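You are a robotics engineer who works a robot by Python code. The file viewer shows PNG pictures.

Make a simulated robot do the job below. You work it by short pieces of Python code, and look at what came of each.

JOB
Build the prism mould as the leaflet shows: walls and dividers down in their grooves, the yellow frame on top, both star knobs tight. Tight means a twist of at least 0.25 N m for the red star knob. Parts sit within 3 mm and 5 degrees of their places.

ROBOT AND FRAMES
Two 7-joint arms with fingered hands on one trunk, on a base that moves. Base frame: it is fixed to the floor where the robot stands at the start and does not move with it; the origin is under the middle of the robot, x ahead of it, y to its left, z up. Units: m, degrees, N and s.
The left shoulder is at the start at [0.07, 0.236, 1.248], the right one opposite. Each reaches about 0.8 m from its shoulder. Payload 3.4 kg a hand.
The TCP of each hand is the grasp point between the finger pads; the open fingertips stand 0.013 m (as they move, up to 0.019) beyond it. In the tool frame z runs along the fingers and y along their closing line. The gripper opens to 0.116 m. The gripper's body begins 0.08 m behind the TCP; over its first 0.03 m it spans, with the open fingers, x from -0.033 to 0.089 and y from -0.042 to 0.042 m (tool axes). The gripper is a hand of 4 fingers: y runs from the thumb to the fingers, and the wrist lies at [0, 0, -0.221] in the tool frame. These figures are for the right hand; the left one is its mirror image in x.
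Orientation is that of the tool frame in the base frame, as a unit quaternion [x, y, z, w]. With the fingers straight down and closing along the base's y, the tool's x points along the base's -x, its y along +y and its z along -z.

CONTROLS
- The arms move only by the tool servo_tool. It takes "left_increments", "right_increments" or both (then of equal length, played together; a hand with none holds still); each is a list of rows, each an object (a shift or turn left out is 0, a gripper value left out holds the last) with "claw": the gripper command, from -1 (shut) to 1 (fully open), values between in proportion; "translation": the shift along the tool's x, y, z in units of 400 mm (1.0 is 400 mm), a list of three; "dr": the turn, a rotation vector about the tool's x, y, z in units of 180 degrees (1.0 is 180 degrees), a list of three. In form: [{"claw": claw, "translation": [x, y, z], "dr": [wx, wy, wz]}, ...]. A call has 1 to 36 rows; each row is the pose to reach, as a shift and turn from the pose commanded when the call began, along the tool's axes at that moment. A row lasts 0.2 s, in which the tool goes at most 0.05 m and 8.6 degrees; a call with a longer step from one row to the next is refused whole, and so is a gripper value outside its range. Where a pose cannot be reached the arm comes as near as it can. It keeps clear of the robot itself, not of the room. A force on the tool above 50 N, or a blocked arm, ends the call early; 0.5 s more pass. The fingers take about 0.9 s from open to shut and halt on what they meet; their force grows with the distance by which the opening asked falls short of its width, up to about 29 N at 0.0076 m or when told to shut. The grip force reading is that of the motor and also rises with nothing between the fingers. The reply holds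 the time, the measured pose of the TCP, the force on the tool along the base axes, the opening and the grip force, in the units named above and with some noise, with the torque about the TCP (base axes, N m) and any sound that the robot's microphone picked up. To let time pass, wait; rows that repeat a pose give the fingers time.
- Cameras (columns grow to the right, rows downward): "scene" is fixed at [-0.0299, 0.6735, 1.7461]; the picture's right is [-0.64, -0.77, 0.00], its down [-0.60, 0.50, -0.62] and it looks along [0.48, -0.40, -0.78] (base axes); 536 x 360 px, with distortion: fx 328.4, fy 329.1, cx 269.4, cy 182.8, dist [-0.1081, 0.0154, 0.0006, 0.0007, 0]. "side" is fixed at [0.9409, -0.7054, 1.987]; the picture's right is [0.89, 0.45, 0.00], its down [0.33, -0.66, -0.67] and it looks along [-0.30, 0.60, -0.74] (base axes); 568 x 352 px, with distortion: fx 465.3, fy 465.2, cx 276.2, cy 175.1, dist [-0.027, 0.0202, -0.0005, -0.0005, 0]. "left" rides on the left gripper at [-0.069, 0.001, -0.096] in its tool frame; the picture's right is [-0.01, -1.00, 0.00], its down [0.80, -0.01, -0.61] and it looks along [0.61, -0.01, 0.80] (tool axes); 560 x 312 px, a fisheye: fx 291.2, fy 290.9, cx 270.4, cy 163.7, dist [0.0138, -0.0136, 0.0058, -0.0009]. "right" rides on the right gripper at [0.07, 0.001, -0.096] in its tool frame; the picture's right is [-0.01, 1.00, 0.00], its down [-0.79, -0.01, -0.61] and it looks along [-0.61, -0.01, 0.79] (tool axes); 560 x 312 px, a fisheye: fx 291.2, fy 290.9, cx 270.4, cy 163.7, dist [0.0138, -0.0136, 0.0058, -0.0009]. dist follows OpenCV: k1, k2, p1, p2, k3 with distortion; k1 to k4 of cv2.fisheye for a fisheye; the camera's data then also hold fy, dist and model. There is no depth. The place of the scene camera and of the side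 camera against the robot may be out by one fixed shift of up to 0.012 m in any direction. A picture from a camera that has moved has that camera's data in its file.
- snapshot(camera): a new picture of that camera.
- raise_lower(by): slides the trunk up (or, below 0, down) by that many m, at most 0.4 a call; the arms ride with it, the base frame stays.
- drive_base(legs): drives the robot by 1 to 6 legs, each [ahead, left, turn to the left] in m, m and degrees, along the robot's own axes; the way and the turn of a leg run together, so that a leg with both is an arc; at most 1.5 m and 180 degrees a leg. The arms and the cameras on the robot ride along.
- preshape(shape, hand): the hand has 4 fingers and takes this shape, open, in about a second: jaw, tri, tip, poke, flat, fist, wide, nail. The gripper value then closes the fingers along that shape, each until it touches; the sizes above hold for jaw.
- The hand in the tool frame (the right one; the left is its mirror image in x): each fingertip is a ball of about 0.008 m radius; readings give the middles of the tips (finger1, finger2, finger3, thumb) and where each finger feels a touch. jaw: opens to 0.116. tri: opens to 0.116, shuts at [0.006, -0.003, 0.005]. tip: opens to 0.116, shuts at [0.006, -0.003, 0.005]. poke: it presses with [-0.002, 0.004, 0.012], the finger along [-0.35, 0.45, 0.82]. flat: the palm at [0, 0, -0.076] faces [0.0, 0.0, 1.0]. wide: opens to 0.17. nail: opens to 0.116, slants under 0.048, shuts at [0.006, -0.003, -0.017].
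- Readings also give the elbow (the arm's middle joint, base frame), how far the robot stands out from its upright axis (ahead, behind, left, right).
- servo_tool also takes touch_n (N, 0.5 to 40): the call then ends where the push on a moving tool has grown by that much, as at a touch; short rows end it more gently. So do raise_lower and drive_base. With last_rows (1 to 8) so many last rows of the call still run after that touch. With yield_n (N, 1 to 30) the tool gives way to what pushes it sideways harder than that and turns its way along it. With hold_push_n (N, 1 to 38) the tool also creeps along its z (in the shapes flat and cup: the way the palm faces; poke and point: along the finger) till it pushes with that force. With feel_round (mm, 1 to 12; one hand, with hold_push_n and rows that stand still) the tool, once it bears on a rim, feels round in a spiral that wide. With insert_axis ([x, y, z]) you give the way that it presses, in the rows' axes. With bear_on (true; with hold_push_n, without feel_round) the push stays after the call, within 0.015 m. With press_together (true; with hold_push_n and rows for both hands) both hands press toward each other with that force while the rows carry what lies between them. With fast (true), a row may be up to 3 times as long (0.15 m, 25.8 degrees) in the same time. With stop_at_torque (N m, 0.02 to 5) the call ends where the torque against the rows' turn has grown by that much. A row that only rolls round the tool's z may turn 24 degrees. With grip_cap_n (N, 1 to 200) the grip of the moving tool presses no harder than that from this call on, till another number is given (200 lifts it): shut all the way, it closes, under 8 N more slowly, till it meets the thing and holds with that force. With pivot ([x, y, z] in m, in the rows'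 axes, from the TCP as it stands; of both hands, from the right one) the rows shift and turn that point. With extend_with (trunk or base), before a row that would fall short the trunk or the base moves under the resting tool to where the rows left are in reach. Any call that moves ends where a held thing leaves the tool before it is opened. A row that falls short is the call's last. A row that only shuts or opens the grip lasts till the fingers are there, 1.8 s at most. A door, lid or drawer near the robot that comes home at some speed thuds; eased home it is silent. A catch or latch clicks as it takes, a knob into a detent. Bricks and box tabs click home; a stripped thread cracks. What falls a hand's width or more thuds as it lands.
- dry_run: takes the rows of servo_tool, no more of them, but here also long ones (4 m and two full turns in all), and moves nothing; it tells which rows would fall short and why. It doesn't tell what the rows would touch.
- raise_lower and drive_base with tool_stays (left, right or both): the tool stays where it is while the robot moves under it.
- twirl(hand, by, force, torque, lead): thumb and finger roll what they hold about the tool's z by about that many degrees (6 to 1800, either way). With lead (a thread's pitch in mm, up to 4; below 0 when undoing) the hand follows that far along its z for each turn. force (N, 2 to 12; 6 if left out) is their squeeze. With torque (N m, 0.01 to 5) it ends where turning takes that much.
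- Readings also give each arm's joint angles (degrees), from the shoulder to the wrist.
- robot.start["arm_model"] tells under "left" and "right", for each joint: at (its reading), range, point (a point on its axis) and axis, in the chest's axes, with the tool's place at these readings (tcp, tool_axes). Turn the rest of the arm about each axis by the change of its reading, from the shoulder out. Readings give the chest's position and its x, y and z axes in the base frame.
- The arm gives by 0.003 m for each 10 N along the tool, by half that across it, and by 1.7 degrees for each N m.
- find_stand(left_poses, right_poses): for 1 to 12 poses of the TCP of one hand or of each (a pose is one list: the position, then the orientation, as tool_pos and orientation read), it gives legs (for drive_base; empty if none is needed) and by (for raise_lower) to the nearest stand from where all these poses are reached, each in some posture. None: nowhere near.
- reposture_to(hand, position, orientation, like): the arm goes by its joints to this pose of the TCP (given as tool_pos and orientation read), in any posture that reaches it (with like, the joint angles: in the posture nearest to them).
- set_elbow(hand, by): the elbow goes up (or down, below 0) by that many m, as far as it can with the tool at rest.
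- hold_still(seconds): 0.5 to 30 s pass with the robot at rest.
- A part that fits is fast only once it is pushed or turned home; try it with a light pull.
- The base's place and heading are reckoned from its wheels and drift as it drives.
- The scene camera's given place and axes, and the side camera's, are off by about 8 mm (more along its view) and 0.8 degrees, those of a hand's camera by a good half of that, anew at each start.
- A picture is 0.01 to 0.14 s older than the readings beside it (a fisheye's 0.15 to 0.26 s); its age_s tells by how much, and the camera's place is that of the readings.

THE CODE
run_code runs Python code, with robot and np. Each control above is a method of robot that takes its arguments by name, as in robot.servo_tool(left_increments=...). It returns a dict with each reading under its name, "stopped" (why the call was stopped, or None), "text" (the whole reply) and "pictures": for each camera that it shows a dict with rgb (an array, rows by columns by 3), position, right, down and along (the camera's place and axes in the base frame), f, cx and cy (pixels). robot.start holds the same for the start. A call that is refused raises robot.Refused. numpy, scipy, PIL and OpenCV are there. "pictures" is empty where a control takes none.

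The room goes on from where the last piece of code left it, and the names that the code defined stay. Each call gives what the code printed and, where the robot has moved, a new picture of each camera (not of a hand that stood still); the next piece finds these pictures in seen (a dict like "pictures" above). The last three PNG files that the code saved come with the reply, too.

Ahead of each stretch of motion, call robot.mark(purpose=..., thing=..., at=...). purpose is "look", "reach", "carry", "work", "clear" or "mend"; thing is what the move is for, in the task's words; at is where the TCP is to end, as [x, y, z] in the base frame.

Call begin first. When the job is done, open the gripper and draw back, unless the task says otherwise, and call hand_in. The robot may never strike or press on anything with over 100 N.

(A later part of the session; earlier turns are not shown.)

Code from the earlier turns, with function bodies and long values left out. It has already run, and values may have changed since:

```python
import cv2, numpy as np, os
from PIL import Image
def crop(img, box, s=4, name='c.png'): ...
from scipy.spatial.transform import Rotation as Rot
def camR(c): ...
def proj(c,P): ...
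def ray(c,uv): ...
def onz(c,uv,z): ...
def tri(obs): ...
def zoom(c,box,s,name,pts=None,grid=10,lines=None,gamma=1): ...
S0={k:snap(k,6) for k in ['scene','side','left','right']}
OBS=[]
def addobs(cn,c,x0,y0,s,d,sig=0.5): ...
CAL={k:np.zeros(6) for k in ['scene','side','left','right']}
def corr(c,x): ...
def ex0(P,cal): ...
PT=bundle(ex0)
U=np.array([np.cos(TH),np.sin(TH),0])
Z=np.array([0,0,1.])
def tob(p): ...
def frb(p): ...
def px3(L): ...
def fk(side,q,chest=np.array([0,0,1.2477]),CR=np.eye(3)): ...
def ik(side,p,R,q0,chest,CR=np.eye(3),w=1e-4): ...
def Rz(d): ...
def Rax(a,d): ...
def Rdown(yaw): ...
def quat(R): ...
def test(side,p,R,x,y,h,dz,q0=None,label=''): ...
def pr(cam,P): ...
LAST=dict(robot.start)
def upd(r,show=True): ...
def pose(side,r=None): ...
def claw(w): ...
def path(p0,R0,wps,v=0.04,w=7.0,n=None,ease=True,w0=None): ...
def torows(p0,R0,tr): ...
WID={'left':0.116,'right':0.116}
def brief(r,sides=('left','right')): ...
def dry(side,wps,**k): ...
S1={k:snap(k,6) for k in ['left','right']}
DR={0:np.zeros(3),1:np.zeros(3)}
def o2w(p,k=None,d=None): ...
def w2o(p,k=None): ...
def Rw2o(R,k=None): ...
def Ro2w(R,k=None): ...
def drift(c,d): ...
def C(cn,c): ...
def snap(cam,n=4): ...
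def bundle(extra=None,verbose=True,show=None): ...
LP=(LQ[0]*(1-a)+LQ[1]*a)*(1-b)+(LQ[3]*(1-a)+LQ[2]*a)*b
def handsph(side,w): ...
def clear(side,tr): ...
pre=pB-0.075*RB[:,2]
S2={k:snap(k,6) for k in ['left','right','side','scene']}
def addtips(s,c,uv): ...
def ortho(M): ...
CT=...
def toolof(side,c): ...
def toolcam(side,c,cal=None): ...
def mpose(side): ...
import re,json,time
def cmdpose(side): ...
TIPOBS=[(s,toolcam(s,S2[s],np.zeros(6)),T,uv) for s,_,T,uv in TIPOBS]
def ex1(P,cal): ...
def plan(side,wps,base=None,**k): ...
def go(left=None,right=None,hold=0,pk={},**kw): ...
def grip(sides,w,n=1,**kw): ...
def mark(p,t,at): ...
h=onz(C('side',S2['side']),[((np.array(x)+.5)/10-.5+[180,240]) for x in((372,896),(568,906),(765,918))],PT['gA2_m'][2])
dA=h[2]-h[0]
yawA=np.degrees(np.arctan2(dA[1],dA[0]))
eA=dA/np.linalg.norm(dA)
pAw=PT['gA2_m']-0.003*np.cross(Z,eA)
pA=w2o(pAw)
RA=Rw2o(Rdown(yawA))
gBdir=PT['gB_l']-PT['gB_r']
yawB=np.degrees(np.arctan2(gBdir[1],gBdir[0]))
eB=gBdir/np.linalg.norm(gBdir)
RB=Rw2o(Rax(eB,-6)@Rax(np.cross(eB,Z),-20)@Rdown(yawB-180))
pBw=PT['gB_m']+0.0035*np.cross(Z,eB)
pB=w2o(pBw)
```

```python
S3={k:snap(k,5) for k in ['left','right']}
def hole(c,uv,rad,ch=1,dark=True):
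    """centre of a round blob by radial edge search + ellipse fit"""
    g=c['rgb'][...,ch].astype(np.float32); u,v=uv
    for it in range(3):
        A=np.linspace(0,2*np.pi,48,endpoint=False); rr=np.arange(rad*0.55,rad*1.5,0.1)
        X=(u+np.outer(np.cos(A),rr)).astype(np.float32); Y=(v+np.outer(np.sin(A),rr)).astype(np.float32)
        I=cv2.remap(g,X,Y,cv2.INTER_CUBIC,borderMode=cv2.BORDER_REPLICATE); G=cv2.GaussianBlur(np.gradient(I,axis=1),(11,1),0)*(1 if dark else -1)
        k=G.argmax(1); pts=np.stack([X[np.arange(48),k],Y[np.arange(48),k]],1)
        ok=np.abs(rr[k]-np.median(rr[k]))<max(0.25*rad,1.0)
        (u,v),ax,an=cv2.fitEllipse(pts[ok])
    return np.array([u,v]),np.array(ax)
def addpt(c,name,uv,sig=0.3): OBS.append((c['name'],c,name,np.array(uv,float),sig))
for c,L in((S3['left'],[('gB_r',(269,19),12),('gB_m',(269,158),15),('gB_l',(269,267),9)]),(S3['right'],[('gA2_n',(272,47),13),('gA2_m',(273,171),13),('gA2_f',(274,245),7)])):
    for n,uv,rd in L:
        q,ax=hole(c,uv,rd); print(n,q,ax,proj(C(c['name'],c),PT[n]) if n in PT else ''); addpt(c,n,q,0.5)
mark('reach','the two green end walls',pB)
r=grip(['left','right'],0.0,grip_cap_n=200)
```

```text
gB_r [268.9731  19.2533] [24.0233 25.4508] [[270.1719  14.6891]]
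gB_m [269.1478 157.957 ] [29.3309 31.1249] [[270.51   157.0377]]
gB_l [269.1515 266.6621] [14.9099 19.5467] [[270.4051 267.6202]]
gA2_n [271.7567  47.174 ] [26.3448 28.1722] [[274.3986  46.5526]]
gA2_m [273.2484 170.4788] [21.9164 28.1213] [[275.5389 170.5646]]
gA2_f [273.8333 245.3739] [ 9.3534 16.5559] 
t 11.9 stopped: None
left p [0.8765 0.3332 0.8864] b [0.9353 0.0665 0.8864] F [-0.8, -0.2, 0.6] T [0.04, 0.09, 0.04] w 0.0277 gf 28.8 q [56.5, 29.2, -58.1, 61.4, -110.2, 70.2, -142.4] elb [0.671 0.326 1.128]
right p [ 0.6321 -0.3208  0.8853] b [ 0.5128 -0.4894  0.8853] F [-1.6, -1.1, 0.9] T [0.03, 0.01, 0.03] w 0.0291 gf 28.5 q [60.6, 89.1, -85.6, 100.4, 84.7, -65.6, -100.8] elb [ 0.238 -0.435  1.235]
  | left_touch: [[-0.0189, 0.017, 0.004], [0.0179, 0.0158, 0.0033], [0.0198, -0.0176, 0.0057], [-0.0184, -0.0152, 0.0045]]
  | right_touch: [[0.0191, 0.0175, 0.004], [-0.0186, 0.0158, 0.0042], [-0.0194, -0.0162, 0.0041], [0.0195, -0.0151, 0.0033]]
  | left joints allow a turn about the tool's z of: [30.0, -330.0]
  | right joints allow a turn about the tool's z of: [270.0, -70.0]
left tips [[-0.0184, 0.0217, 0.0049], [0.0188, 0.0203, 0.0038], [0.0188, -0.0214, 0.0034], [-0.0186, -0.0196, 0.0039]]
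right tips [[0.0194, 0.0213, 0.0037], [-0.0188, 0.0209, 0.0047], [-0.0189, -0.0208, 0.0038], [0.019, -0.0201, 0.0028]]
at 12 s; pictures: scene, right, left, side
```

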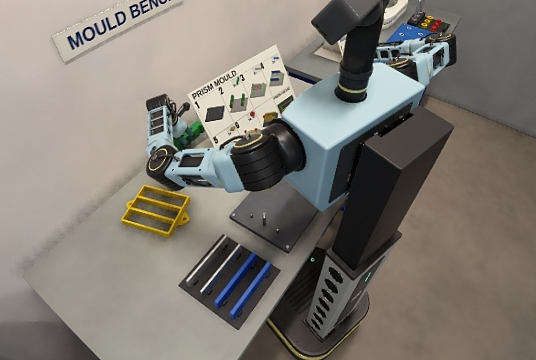

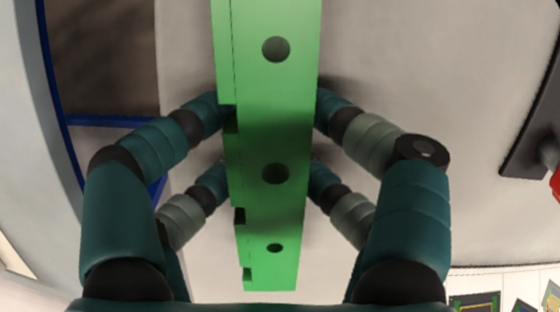

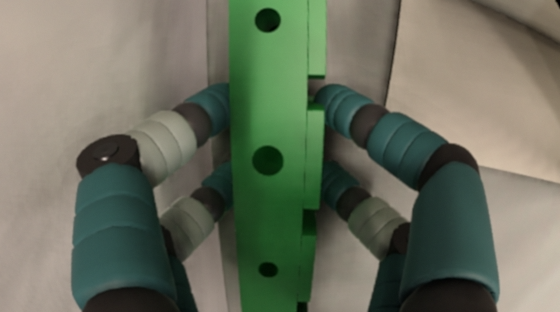

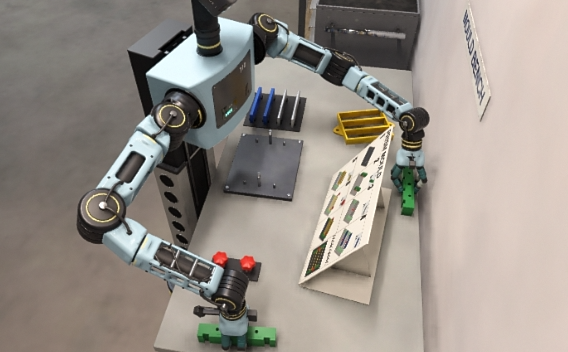

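```python
S4={k:snap(k,5) for k in ['left','right']}
HUV={}
for c,L in((S4['left'],[((267,20),12),((267,160),15),((268,269),9)]),(S4['right'],[((276,49),13),((276,173),13),((275,247),7)])):
    HUV[c['name']]=np.array([hole(c,uv,rd)[0] for uv,rd in L]); print(HUV[c['name']])
addobs('side',S2['side'],180,240,10,{},0.4)
def ex1(P,cal):
    r=ex0(P,cal)
    for s,tc,T,uv in TIPOBS:
        e=proj(corr(tc,cal[s]),T)-uv; r+=list(e[:,0]/1.5)+list(e[:,1]/2.5)
    r+=[(P[n][2]-P['gA_m'][2])/0.0004 for n in('gA2_n','gA2_m','gA2_f')]
    d=np.array([np.linalg.norm(P[a]-P[b]) for a,b in (('gA2_n','gA2_m'),('gA2_f','gA2_m'),('gA_n','gA_m'),('gA_f','gA_m'),('gB_l','gB_m'),('gB_r','gB_m'))]+[np.linalg.norm(P[a]-P[b])/2 for a,b in(('pin_nr','pin_fr'),('pin_nl','pin_fl'))])
    r+=list((d-d.mean())/0.0001)
    for s,a,b in(('studR','pin_nr','pin_fr'),('studL','pin_nl','pin_fl')): r+=list((P[s]-(P[a]+P[b])/2)[:2]/0.0001)
    return r
bundle(ex1,show=('gB','gA2','stud','pin'))
def inhand(side):
    c=S4[side]; zt=(PT['gB_m'][2]+PT['gA2_m'][2])/2
    h=w2o(onz(C(side,c),HUV[side],zt),1); p,R=toolof(side,c)
    e=h[2]-h[0]; print(side,'spacing',np.linalg.norm(np.diff(h,axis=0),axis=1)); e/=np.linalg.norm(e)
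    M=np.array([e,np.cross(Z,e),Z]).T   # part axes: x along holes (away from camera), z up
    return R.T@(h[1]-p),R.T@M
IH={s:inhand(s) for s in('left','right')}; print(IH)
```

```text
[[267.1919  19.9118]
 [267.3641 160.2256]
 [267.7083 269.3721]]
[[275.6859  49.0725]
 [275.1675 173.0763]
 [274.3376 247.5093]]
scene [ 6.7211 -9.0643 13.849 ] [-0.0265 -0.3382 -0.4956]
side [-5.0147  5.6271 -0.5093] [0.5049 0.1585 0.301 ]
left [-2.8937  1.1273  4.0544] [-0.6995 -0.406   0.3752]
right [ 1.6071  3.5891 -6.8396] [-0.1211  0.0075  0.1993]
drift 1 [0.5803 2.6387] 0.1321595906794536
studR [0.4759 0.0078 0.9339] [('si', 0.5), ('ri', 0.2), ('sc', 0.4)]
studRb [0.476  0.0076 0.8743] [('si', 0.2), ('ri', 0.1)]
studL [0.4762 0.2058 0.9338] [('si', 0.4), ('ri', 0.4), ('le', 0.4)]
studLb [0.4767 0.2059 0.8765] [('si', 0.4), ('ri', 0.2)]
pin_nr [0.4277 0.0079 0.8902] [('si', 0.2), ('ri', 0.3), ('sc', 0.2), ('le', 0.3)]
pin_fr [0.5241 0.0077 0.8899] [('si', 0.1), ('ri', 0.3), ('sc', 0.3), ('le', 0.2)]
pin_nl [0.428  0.2064 0.8898] [('si', 0.3), ('ri', 0.4), ('le', 0.4), ('le', 0.2)]
pin_fl [0.5244 0.2051 0.89  ] [('si', 0.3), ('le', 0.2)]
gB_l [0.9416 0.1183 0.8997] [('si', 0.3), ('sc', 0.3), ('ri', 0.2), ('le', 0.5), ('le', 0.2)]
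gB_m [0.9409 0.0701 0.8996] [('si', 0.2), ('sc', 0.2), ('le', 0.1), ('le', 0.1)]
gB_r [0.9402 0.0219 0.8997] [('si', 0.3), ('sc', 0.1), ('le', 0.8), ('le', 0.4)]
gB_tfl [0.9556 0.1665 0.8985] [('si', 0.2), ('sc', 0.3), ('le', 0.1)]
gB_tnl [0.9231 0.165  0.901 ] [('si', 0.5), ('sc', 0.5), ('le', 0.1)]
gA2_n [ 0.4674 -0.4907  0.8998] [('si', 0.2), ('ri', 0.1), ('ri', 0.1)]
gA2_m [ 0.5154 -0.4858  0.8997] [('si', 0.3), ('ri', 0.2), ('ri', 0.1)]
gA2_f [ 0.5633 -0.4809  0.8998] [('si', 0.3), ('ri', 0.1)]
left spacing [0.0483 0.0487]
right spacing [0.0487 0.0488]
{'left': (array([-0.0035,  0.0048, -0.012 ]), array([[ 0.9426, -0.0341, -0.3322],
       [ 0.0014, -0.9944,  0.1058],
       [-0.3339, -0.1002, -0.9372]])), 'right': (array([-0.0015,  0.0039, -0.015 ]), array([[-1.    , -0.0078,  0.0026],
       [-0.0078,  1.    ,  0.0024],
       [-0.0026,  0.0024, -1.    ]]))}
at 12 s; pictures: none, as the robot has not moved
```

```python
def partR(yaw): return Rz(yaw)
def toolfor(side,hole_w,yaw_w,ih=None):
    t,M=ih or IH[side]; R=Rw2o(Rz(yaw_w))@M.T; return w2o(hole_w)-R@t,R
def Rl(y): return toolfor('left',np.zeros(3),y)[1]
def Rr(y): return toolfor('right',np.zeros(3),y)[1]
bp=lambda u,v,z: w2o(frb([u,v,z]))
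wl=[(bp(0.936,0.075,0.912),Rl(106),None,0.015),(bp(0.932,0.13,0.955),Rl(106),None,0.03),(bp(0.905,0.225,0.985),Rl(116)),(bp(0.82,0.255,0.995),Rl(160)),(bp(0.74,0.24,0.995),Rl(196.7))]
wr=[(bp(0.515,-0.487,0.915),Rr(22.9),None,0.015),(bp(0.52,-0.45,0.975),Rr(5)),(bp(0.54,-0.32,1.0),Rr(-70)),(bp(0.56,-0.18,1.0),Rr(-163.3))]
bl=cmdpose('left'); rows,tr=plan('left',wl,bl,w=7.5,n=33); WID['left']=0.03; print(clear('left',tr).T); WID['left']=0
def partclear(side,tr):
    t,M=IH[side]; pts=np.array([[x,y,z] for x in np.linspace(-.1,.1,9) for y in(-.02,.02) for z in(0,-.04)])
    o=[]
    for p,R,w in tr:
        q=o2w(p+(pts@M.T+t)@R.T); o.append((np.linalg.norm(q[:,None]-LP[None],axis=2).min(),(1.005-q@U).min(),q[:,2].min()))
    return np.array(o).round(3).T
print(partclear('left',tr))
print(robot.dry_run(left_increments=rows)['text'])
rows,tr=plan('right',wr,w=7.5); print(len(rows)); print(partclear('right',tr)); print(robot.dry_run(right_increments=rows)['text'])
```

```text
[[0.043 0.041 0.041 0.041 0.047 0.059 0.058 0.054 0.056 0.066 0.081 0.093 0.097 0.098 0.099 0.101 0.103 0.106 0.108 0.111 0.115 0.118 0.122 0.125
  0.125 0.124 0.122 0.12  0.118 0.116 0.115 0.114 0.114]
 [0.026 0.026 0.027 0.027 0.028 0.028 0.029 0.031 0.035 0.04  0.046 0.053 0.062 0.071 0.08  0.089 0.098 0.107 0.116 0.124 0.129 0.135 0.14  0.147
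  0.153 0.16  0.167 0.175 0.183 0.191 0.2   0.205 0.207]]
[[0.166 0.163 0.158 0.153 0.147 0.141 0.134 0.128 0.123 0.119 0.115 0.114 0.112 0.112 0.112 0.113 0.115 0.117 0.119 0.122 0.126 0.129 0.133 0.137
  0.14  0.141 0.142 0.142 0.142 0.14  0.138 0.136 0.136]
 [0.043 0.043 0.044 0.044 0.045 0.045 0.046 0.048 0.05  0.051 0.053 0.057 0.062 0.064 0.066 0.068 0.07  0.073 0.075 0.079 0.082 0.086 0.091 0.096
  0.103 0.11  0.118 0.126 0.136 0.146 0.157 0.163 0.166]
 [0.861 0.867 0.876 0.885 0.895 0.906 0.917 0.927 0.935 0.943 0.95  0.956 0.958 0.96  0.962 0.963 0.964 0.965 0.966 0.967 0.968 0.968 0.968 0.968
  0.968 0.968 0.968 0.968 0.968 0.968 0.968 0.968 0.968]]
every row is in reach
left fingertips at the last pose, as now bent (base frame): [[0.652, 0.466, 1.0], [0.617, 0.455, 0.987], [0.629, 0.416, 0.983], [0.663, 0.426, 0.995]]
29
[[0.141 0.141 0.142 0.145 0.142 0.141 0.141 0.142 0.141 0.14  0.138 0.136 0.134 0.132 0.131 0.13  0.127 0.116 0.106 0.096 0.088 0.08  0.074 0.069
  0.065 0.063 0.062 0.062 0.062]
 [0.387 0.387 0.387 0.386 0.382 0.38  0.379 0.381 0.384 0.388 0.395 0.402 0.411 0.421 0.432 0.437 0.423 0.409 0.397 0.385 0.375 0.366 0.358 0.353
  0.349 0.346 0.346 0.346 0.346]
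 [0.863 0.874 0.891 0.919 0.946 0.953 0.958 0.962 0.966 0.968 0.971 0.973 0.974 0.975 0.975 0.975 0.975 0.975 0.975 0.975 0.975 0.975 0.975 0.975
  0.975 0.975 0.975 0.975 0.975]]
right hand would fall short: row 28, 29 (row 28: joint 7 at its end (1 is at the shoulder); short by 0.001 m and 39.0 degrees; another posture of the arm reaches the last pose; with extend_with the robot looks for a place from which the rows are in reach)
right fingertips at the last pose, as now bent (base frame): [[0.611, -0.029, 0.996], [0.575, -0.04, 0.996], [0.563, -0.001, 0.996], [0.6, 0.01, 0.997]]
at 12 s; pictures: scene, side
```

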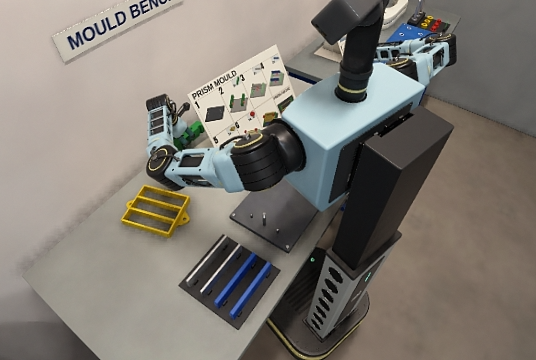

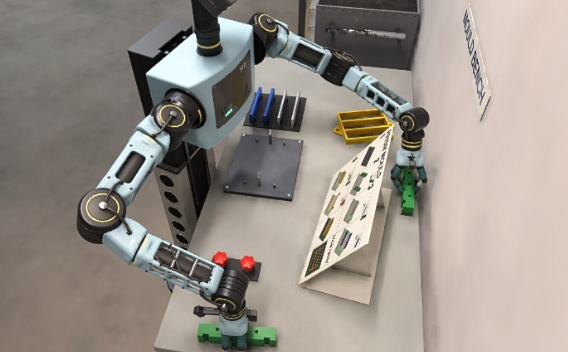

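```python
wr=[(bp(0.515,-0.487,0.915),Rr(22.9),None,0.012),(bp(0.52,-0.45,0.975),Rr(10),None,0.02),(bp(0.55,-0.34,1.0),Rr(-55)),(bp(0.58,-0.22,1.0),Rr(-120))]
n=max(len(plan('left',wl,bl,w=7.5)[0]),len(plan('right',wr,w=7.5)[0])); print(n)
rows,tr=plan('right',wr,w=7.5,n=n); print(partclear('right',tr)[0]); tx=robot.dry_run(right_increments=rows)['text']; print(tx)
if 'every row' in tx:
    mark('carry','the two green end walls',wl[-1][0])
    r=go(left=wl,right=wr,pk=dict(w=7.5,n=n))
```

```text
26
[0.141 0.141 0.141 0.144 0.143 0.139 0.134 0.134 0.136 0.137 0.137 0.136 0.132 0.129 0.125 0.121 0.118 0.116 0.114 0.108 0.096 0.085 0.074 0.065
 0.06  0.058]
every row is in reach
right fingertips at the last pose, as now bent (base frame): [[0.645, -0.041, 0.996], [0.627, -0.074, 0.996], [0.591, -0.053, 0.996], [0.61, -0.02, 0.997]]
t 18.4 stopped: None
left p [0.6401 0.4413 0.9933] b [0.7401 0.2381 0.9933] F [-0.2, 0.9, -5.3] T [-0.03, 0.03, 0.0] w 0.0276 gf 28.9 q [38.9, 75.1, -48.0, 141.7, -124.1, 95.5, -14.2] elb [0.574 0.508 1.189]
right p [ 0.6179 -0.0462  0.9995] b [ 0.5784 -0.2223  0.9995] F [-0.5, -0.1, -6.1] T [0.01, 0.0, -0.01] w 0.0291 gf 28.8 q [76.2, 64.6, -80.7, 131.6, 83.3, -91.4, 95.8] elb [ 0.356 -0.433  1.215]
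  | left_touch: [[-0.0176, 0.0169, 0.0037], [0.0181, 0.016, 0.0046], [0.0188, -0.0155, 0.0051], [-0.0179, -0.0149, 0.0037]]
  | right_touch: [[0.0192, 0.0176, 0.0046], [-0.0187, 0.0158, 0.0036], [-0.0184, -0.0158, 0.0039], [0.0187, -0.0149, 0.0033]]
  | left joints allow a turn about the tool's z of: [160.0, -200.0]
  | right joints allow a turn about the tool's z of: [70.0, -260.0]
at 18 s; pictures: scene, right, left, side
```

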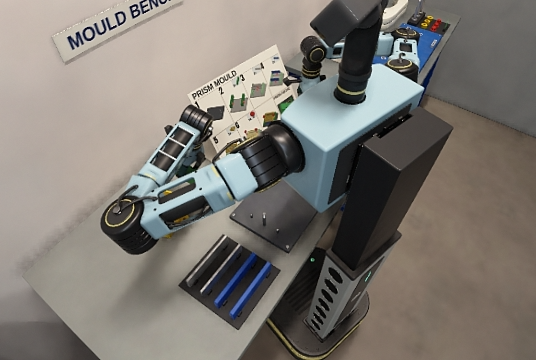

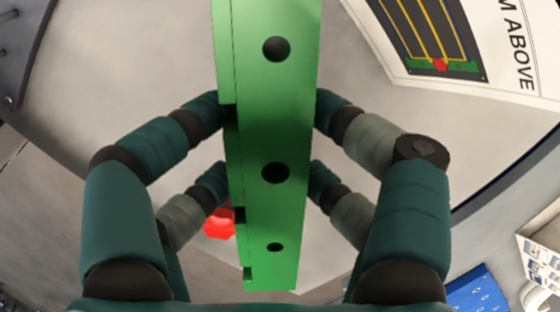

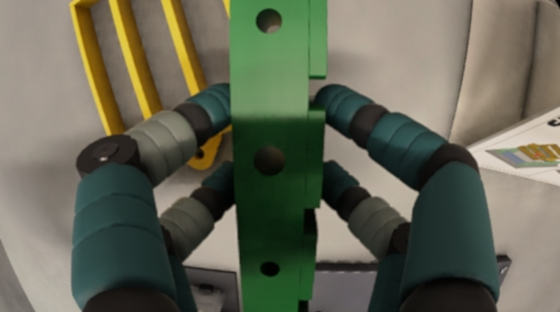

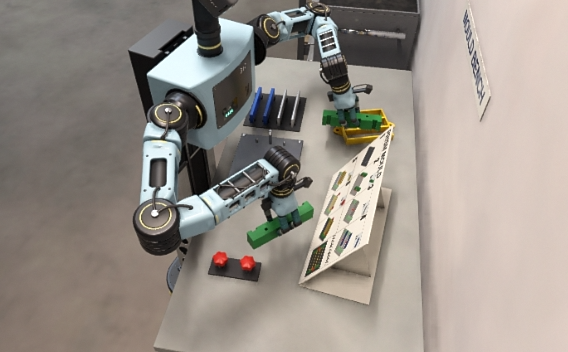

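```python
S5={k:snap(k,4) for k in ['left','right']}
mark('carry','the two green end walls',frb([0.476,0.255,0.995]))
r=robot.drive_base(legs=[[-0.258,-0.06,0]]); upd(r,False); brief(r); print(r['robot x, y, heading'])
DR[2]=DR[1].copy(); STAND=2
S6={k:snap(k,6) for k in ['left','right']}
allp=np.array(list(PT.values()))
zoom(S6['left'],(0,0,560,312),3,'a.png',pts=proj(C('left',S6['left']),allp),grid=20,gamma=0.8)
```

```text
t 20.7 stopped: None
left p [0.3799 0.3853 0.995 ] b [0.4748 0.2595 0.995 ] F [-0.1, -0.1, -6.6] T [-0.01, 0.0, 0.02] w 0.0276 gf 28.7 q [38.8, 75.2, -48.0, 141.8, -124.1, 95.4, -14.2] elb [0.312 0.531 1.184]
right p [ 0.3574 -0.103   1.0014] b [ 0.3126 -0.2016  1.0014] F [0.5, 1.2, -5.3] T [-0.01, 0.01, 0.0] w 0.0285 gf 28.5 q [76.2, 64.7, -80.7, 131.8, 83.3, -91.4, 95.8] elb [ 0.089 -0.411  1.218]
  | left_touch: [[-0.0191, 0.017, 0.0038], [0.0175, 0.0155, 0.0042], [0.0192, -0.0157, 0.0048], [-0.0183, -0.0147, 0.0044]]
  | right_touch: [[0.019, 0.016, 0.0039], [-0.0195, 0.0157, 0.0037], [-0.0194, -0.0158, 0.0044], [0.0188, -0.0153, 0.0039]]
[-0.0006, 0.1033, -0.7]
at 21 s; pictures: scene, right, left, side, a.png
```

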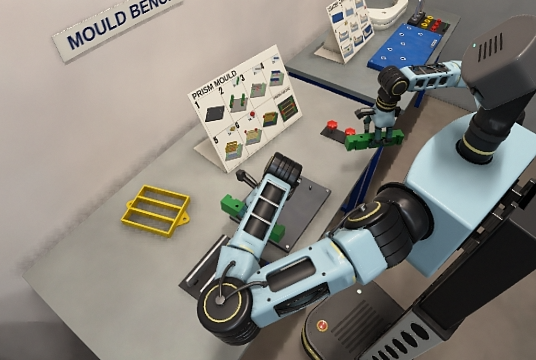

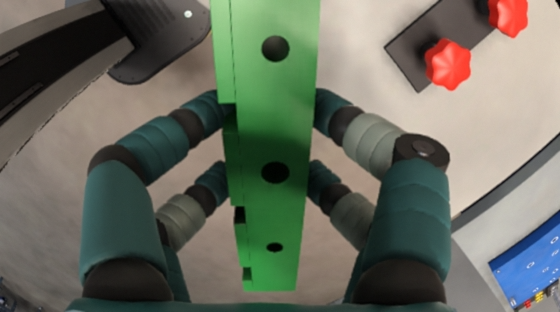

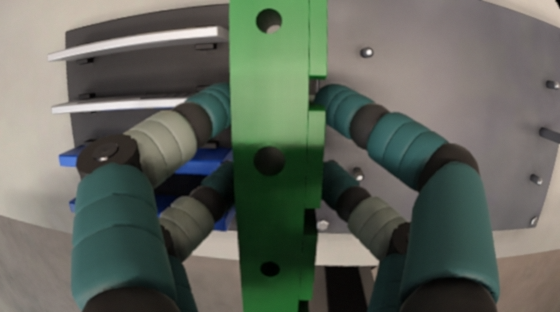

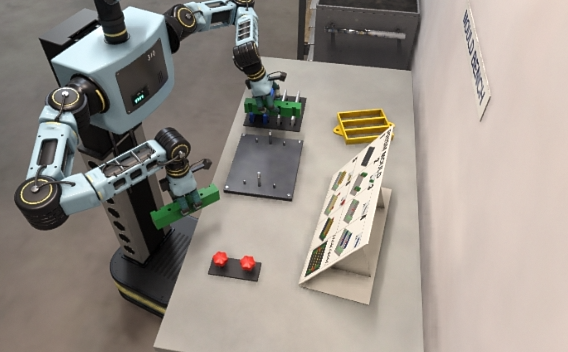

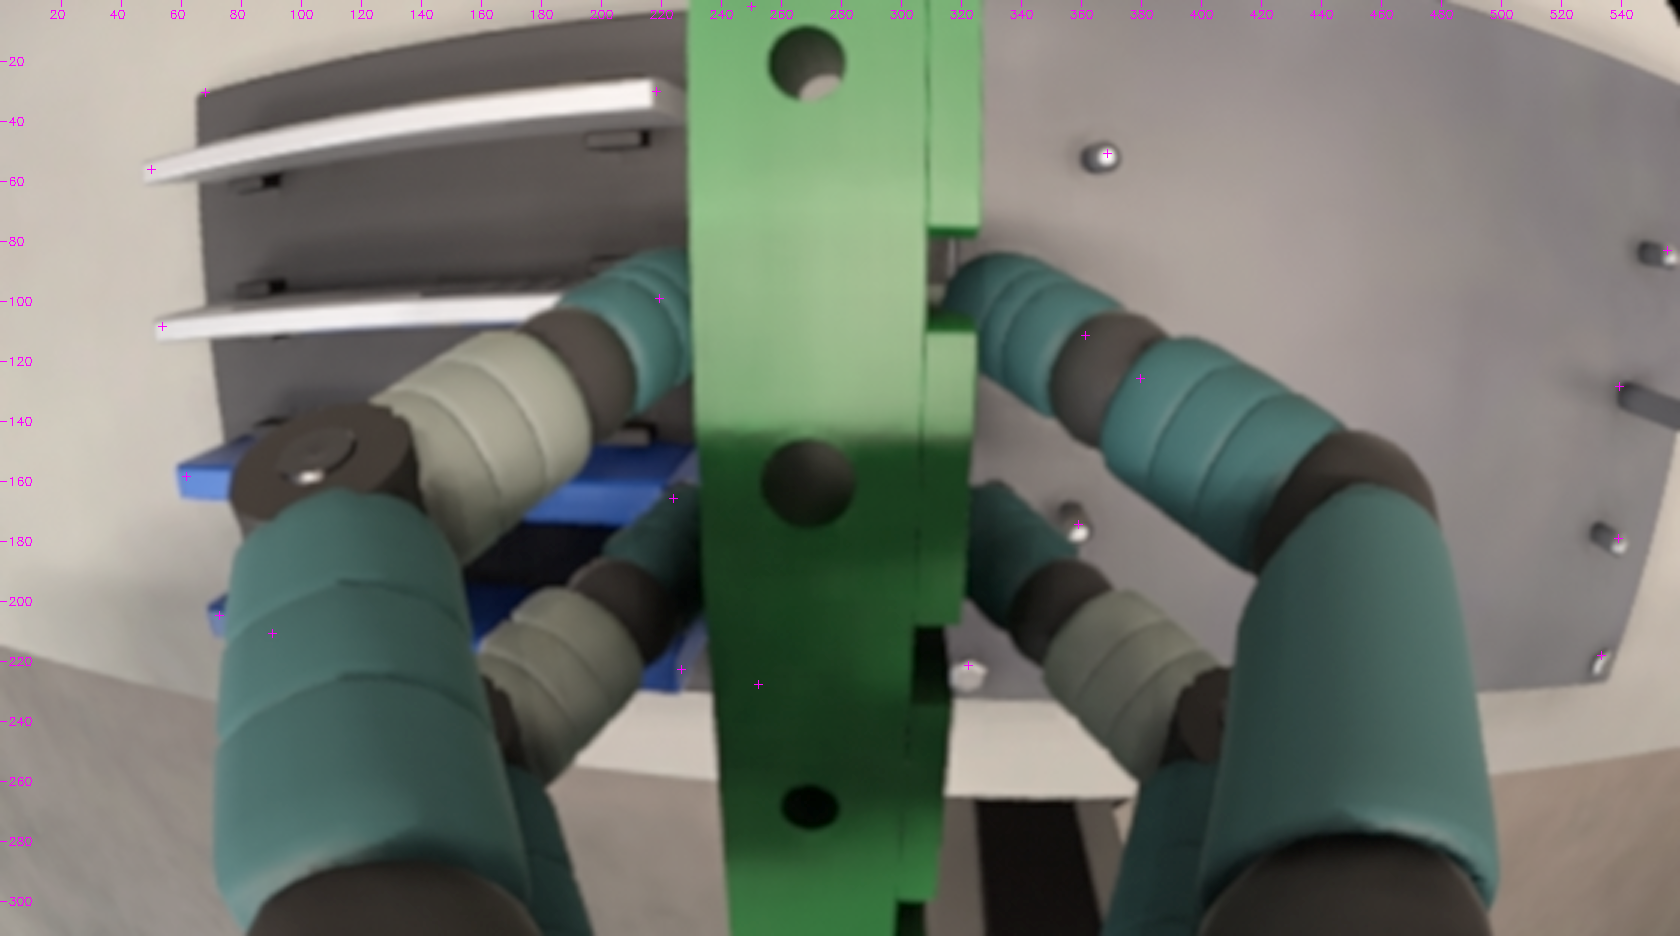

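```python
wr=[(bp(0.42,-0.11,0.997),Rr(-148)),(bp(0.476,-0.047,0.99),Rr(-163.3))]
rows,tr=plan('right',wr); tx=robot.dry_run(right_increments=rows)['text']; print(tx)
if 'every row' in tx:
    mark('carry','green end wall to the right stud',wr[-1][0])
    r=go(right=wr)
S7={k:snap(k,6) for k in ['right']}
def tiles(c,pts,name,h=14,s=10,gamma=0.8,cols=5):
    T=[]
    for nm,(u,v) in pts:
        x0=int(np.clip(round(u)-h,0,c['rgb'].shape[1]-2*h)); y0=int(np.clip(round(v)-h,0,c['rgb'].shape[0]-2*h))
        im=zoom(c,(x0,y0,x0+2*h,y0+2*h),s,None,pts=[(u,v)],grid=5,gamma=gamma); cv2.putText(im,nm,(60,2*h*s-6),0,0.6,(255,255,0),2); T.append(im)
    while len(T)%cols: T.append(np.zeros_like(T[0]))
    Image.fromarray(np.vstack([np.hstack(T[i:i+cols]) for i in range(0,len(T),cols)])).save(name)
def vis(c,names):
    q=proj(C(c['name'],c),[PT[n] for n in names]); return [(n,x) for n,x in zip(names,q) if 0<x[0]<560 and 0<x[1]<312]
tiles(S6['left'],vis(S6['left'],['pin_fl','pin_nl','pin_fr','pin_nr','sc_nl','sc_nr','s2r','s2l','s1l','rk_fl']),'a.png')
zoom(S7['right'],(0,0,560,312),3,'b.png',pts=proj(C('right',S7['right']),allp),grid=20,gamma=0.8)
```

```text
every row is in reach
right fingertips at the last pose, as now bent (base frame): [[0.493, 0.075, 0.986], [0.456, 0.064, 0.986], [0.445, 0.103, 0.986], [0.481, 0.114, 0.986]]
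t 23.1 stopped: None
right p [0.4678 0.0906 0.9907] b [ 0.4741 -0.0481  0.9907] F [-0.5, 0.4, -5.8] T [-0.01, 0.0, 0.04] w 0.0285 gf 29.3 q [77.6, 16.5, -81.4, 88.3, 77.5, -94.4, 142.9] elb [ 0.264 -0.271  1.194]
  | left_touch: [[-0.0191, 0.0169, 0.0035], [0.0182, 0.0161, 0.0042], [0.0196, -0.0161, 0.0043], [-0.0183, -0.0149, 0.0037]]
  | right_touch: [[0.0187, 0.0174, 0.0043], [-0.018, 0.0153, 0.0034], [-0.0185, -0.0161, 0.0042], [0.0184, -0.0148, 0.0039]]
  | right joints allow a turn about the tool's z of: [30.0, -310.0]
at 23 s; pictures: scene, right, side, a.png, b.png
```

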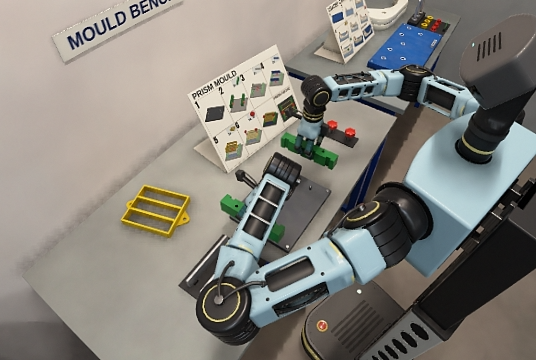

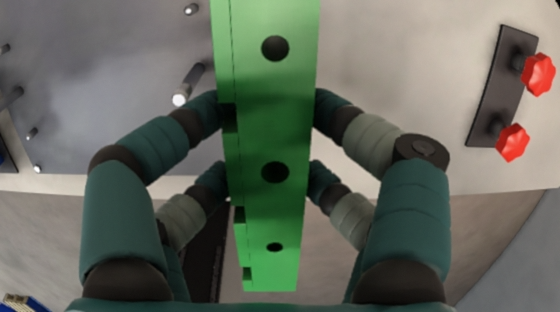

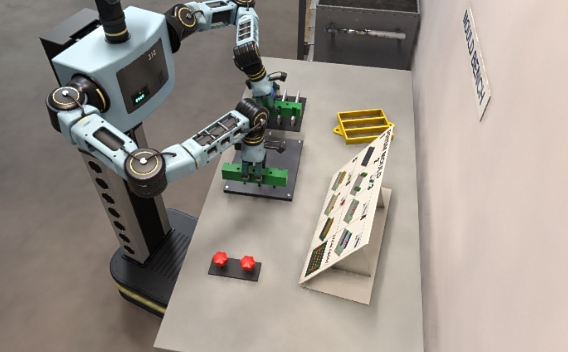

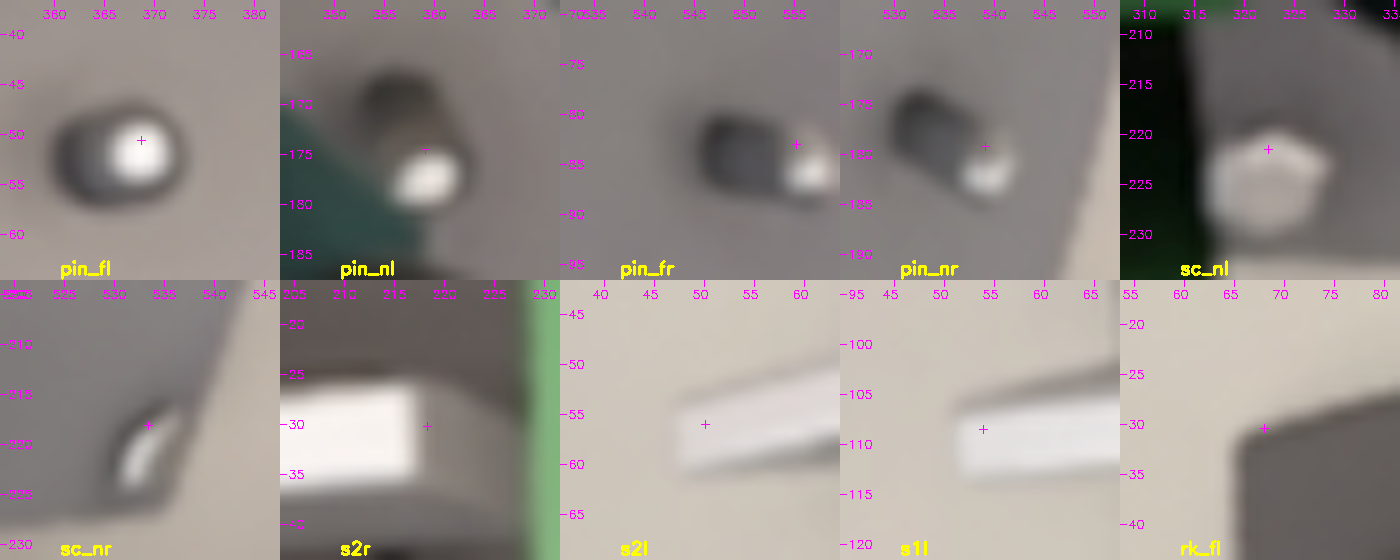

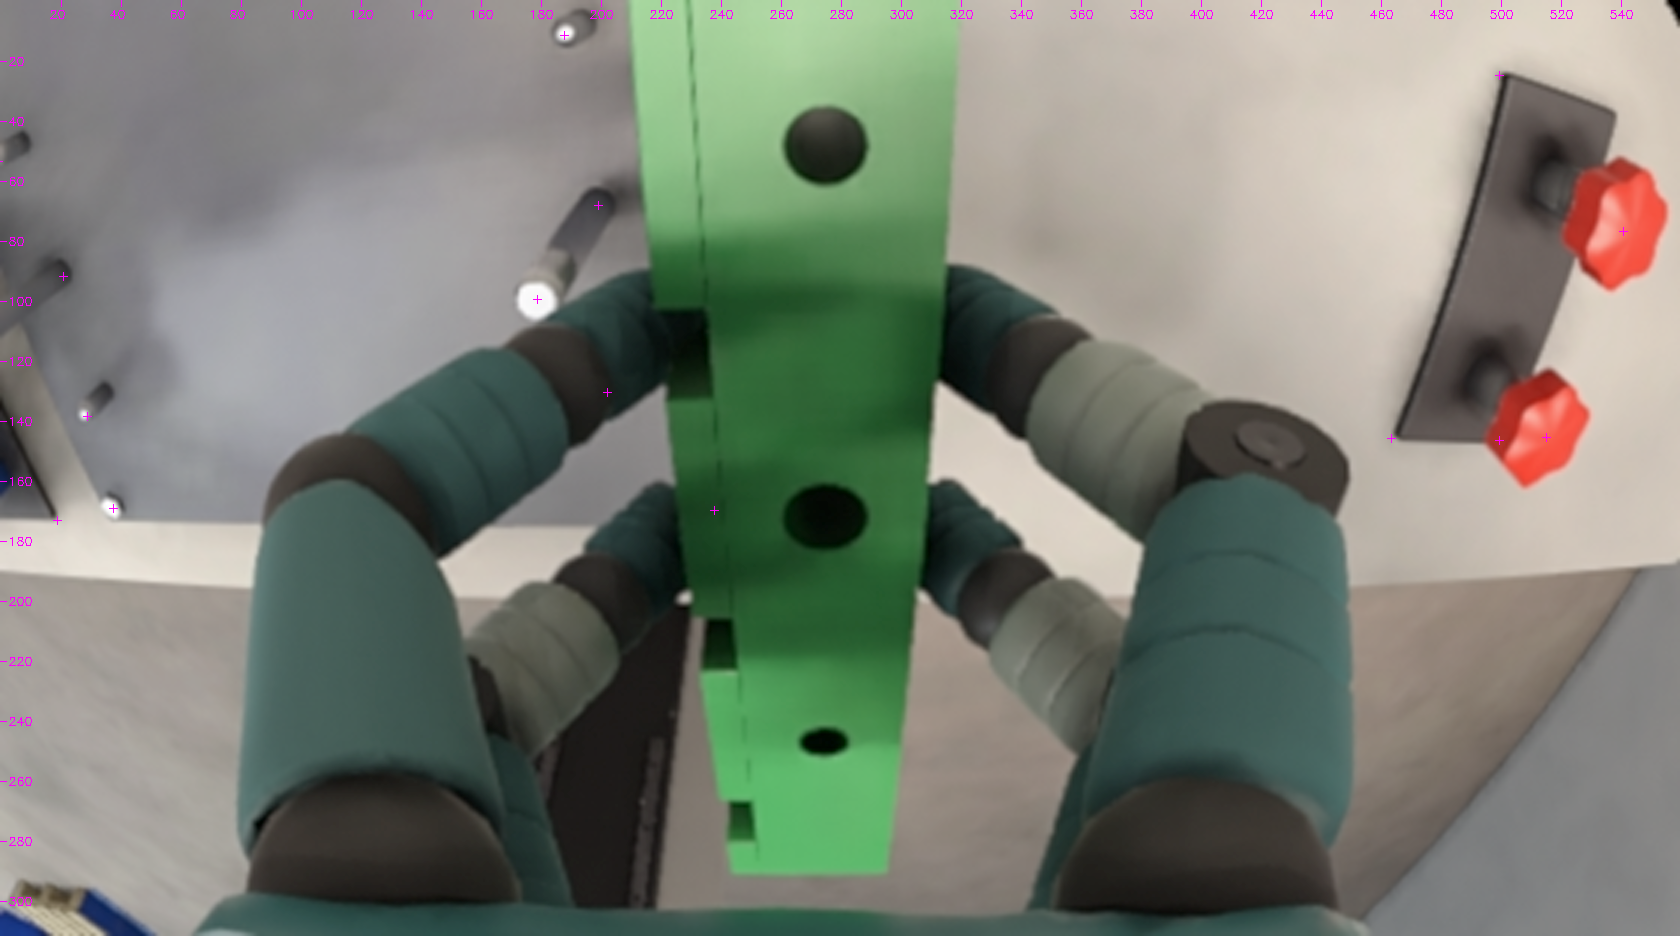

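```python
c=S6['left']
for n,uv in dict(pin_fl=(368.6,51.9),pin_nl=(359.2,177.3),pin_fr=(556.6,85.6),pin_nr=(539.0,182.2),s2r=(217.2,30.6),s2l=(47.3,57.4),s1l=(51.4,110.3),rk_fl=(65.0,31.2)).items(): addpt(c,n,uv,0.3 if n[:3]=='pin' else 0.5)
addpt(c,'sc_nl',(322,225.6),0.7)
c=S7['right']
q,ax=hole(c,(178.3,99.5),6.5,dark=False); print(q,ax); addpt(c,'studR',q,0.25)
q,ax=hole(c,(187.7,10.3),3,dark=False); print(q,ax); addpt(c,'pin_fr',q,0.3)
addobs('right',c,0,0,3,dict(pin_nl=(85,414),sc_nl=(110,506),tr_fl=(1504,72),tr_nl=(1396,437),kn_f=(1630,228),kn_n=(1548,434),studRb=(599,203)),0.6)
bundle(ex1,show=('stud','pin','s2','s1','b1','b2'))
for c,L in((S6['left'],[((268,20),12),((268,160),15),((269,269),9)]),(S7['right'],[((275,49),13),((275,173),13),((275,247),7)])):
    print(np.array([hole(c,uv,rd)[0] for uv,rd in L])-HUV[c['name']])
print({s:inhand(s) for s in('left','right')})
```

```text
[178.3623  99.7204] [11.9621 12.9862]
[187.9383  10.6157] [4.8588 5.6677]
scene [  8.4859 -11.3597  15.0439] [-0.1037 -0.4319 -0.629 ]
side [-0.0814  5.7867 -0.2163] [ 0.5302 -0.0213  0.2511]
left [-3.1633  0.6764  4.6224] [-0.7577 -0.2037  0.3105]
right [ 1.4759  3.9662 -6.2818] [-0.1856  0.0262  0.1324]
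drift 1 [0.5031 3.1107] 0.2150634574735099
drift 2 [1.1351 2.6898] 0.16071937035127604
studR [0.4757 0.0077 0.9354] [('si', 0.4), ('ri', 0.1), ('sc', 0.4), ('ri', 0.1)]
studRb [0.4763 0.0073 0.8756] [('si', 0.2), ('ri', 0.2), ('ri', 0.1)]
studL [0.4763 0.2054 0.9351] [('si', 0.4), ('ri', 0.6), ('le', 0.4)]
studLb [0.4766 0.2053 0.8778] [('si', 0.4), ('ri', 0.2)]
pin_nr [0.4276 0.008  0.8917] [('si', 0.2), ('ri', 0.5), ('sc', 0.3), ('le', 0.2), ('le', 0.2)]
pin_fr [0.5239 0.0074 0.8916] [('si', 0.2), ('ri', 0.5), ('sc', 0.1), ('le', 0.6), ('le', 0.2), ('ri', 0.0)]
pin_nl [0.4282 0.2057 0.8913] [('si', 0.3), ('ri', 0.6), ('le', 0.4), ('le', 0.2), ('le', 0.1), ('ri', 0.2)]
pin_fl [0.5245 0.2051 0.8914] [('si', 0.2), ('le', 0.1), ('le', 0.1)]
b1r [0.3869 0.3115 0.9053] [('si', 0.2), ('ri', 0.1), ('le', 0.0)]
b1l [0.3871 0.4804 0.9052] [('si', 0.2), ('sc', 0.1)]
b2r [0.4366 0.3106 0.9055] [('si', 0.7), ('ri', 0.6), ('le', 0.5)]
b2l [0.4373 0.4805 0.9053] [('si', 0.1), ('sc', 0.0)]
s1r [0.4869 0.312  0.9052] [('si', 0.3), ('ri', 0.2), ('sc', 0.8), ('le', 0.3), ('le', 0.4)]
s1l [0.4869 0.4808 0.9052] [('si', 0.3), ('sc', 0.2), ('le', 0.3), ('le', 0.3), ('le', 0.1)]
s2r [0.5371 0.3118 0.9054] [('si', 0.2), ('ri', 0.2), ('sc', 0.5), ('le', 0.5), ('le', 0.2)]
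s2l [0.537  0.4804 0.9052] [('si', 0.0), ('sc', 0.2), ('le', 0.6), ('le', 0.4), ('le', 0.2)]
[[ 1.3382  0.8905]
 [ 1.703   0.3611]
 [ 1.7423 -0.7778]]
[[-0.9091 -1.1125]
 [-0.5185 -1.1672]
 [ 0.1004 -0.8047]]
left spacing [0.0479 0.0484]
right spacing [0.0486 0.0488]
{'left': (array([-0.0038,  0.0047, -0.0119]), array([[ 0.9425, -0.0361, -0.3322],
       [-0.0008, -0.9944,  0.1058],
       [-0.3342, -0.0995, -0.9372]])), 'right': (array([-0.0021,  0.0038, -0.015 ]), array([[-1.    , -0.0066,  0.0026],
       [-0.0066,  1.    ,  0.0024],
       [-0.0026,  0.0024, -1.    ]]))}
at 23 s; pictures: none, as the robot has not moved
```

```python
def rehand(side,uv,ih):
    t,M=ih; tc=toolcam(side,{'S':0,**{k:S4[side][k] for k in('f','fy','cx','cy','dist','model')}})
    r=ray(tc,uv); n=M[:,2]; h=tc['position']+r*(((t-tc['position'])@n)/(r@n))[:,None]
    e=h[2]-h[0]; e/=np.linalg.norm(e); return h[1],np.array([e,np.cross(n,e),n]).T
IH0={s:inhand(s) for s in('left','right')}
HUV2={c['name']:np.array([hole(c,uv,rd)[0] for uv,rd in L]) for c,L in((S6['left'],[((268,20),12),((268,160),15),((269,269),9)]),(S7['right'],[((275,49),13),((275,173),13),((275,247),7)]))}
IH={s:rehand(s,HUV2[s],IH0[s]) for s in IH0}; print(IH)
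def circ(x,y,z,r): a=np.linspace(0,2*np.pi,40); return np.stack([x+r*np.cos(a),y+r*np.sin(a),z+0*a],1)
def seg(a,b): return np.linspace(a,b,20)
def greenlines(sg):
    L=[circ(x,0,z,r) for x,r in((-.0482,.0042),(0,.0055)) for z in(0,-.04)]
    L+=[seg((-.098,y*sg,0),(.098,y*sg,0)) for y in(-.0135,.0135,.0195)]
    for x in(-.0285,-.0195,.0195,.0285,.068,.082): L+=[seg((x,sg*.0195,0),(x,sg*.0195,-.04)),seg((x,sg*.0135,0),(x,sg*.0135,-.04))]
    return L
def ovl(side,c,ih,sg,box,s,name):
    tc=toolcam(side,c); t,M=ih
    return zoom(c,box,s,name,lines=[proj(tc,l@M.T+t) for l in greenlines(sg)],gamma=0.6,grid=20)
a=zoom(S4['left'],(225,0,335,130),7,None,gamma=0.6,grid=20); b=zoom(S6['left'],(225,0,335,130),7,None,gamma=0.6,grid=20)
Image.fromarray(np.hstack([a,b])).save('a.png')
a=ovl('left',S4['left'],IH0['left'],1,(225,0,335,130),7,None); b=ovl('left',S6['left'],IH['left'],1,(225,0,335,130),7,None)
Image.fromarray(np.hstack([a,b])).save('b.png')
```

```text
left spacing [0.0479 0.0484]
right spacing [0.0486 0.0488]
{'left': (array([-0.0038,  0.0041, -0.012 ]), array([[ 0.9424, -0.0391, -0.3322],
       [-0.0039, -0.9944,  0.1058],
       [-0.3345, -0.0984, -0.9372]])), 'right': (array([-0.0015,  0.0036, -0.015 ]), array([[-1.    , -0.0033,  0.0026],
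       [-0.0033,  1.    ,  0.0024],
       [-0.0026,  0.0024, -1.    ]]))}
at 23 s; pictures: a.png, b.png
```

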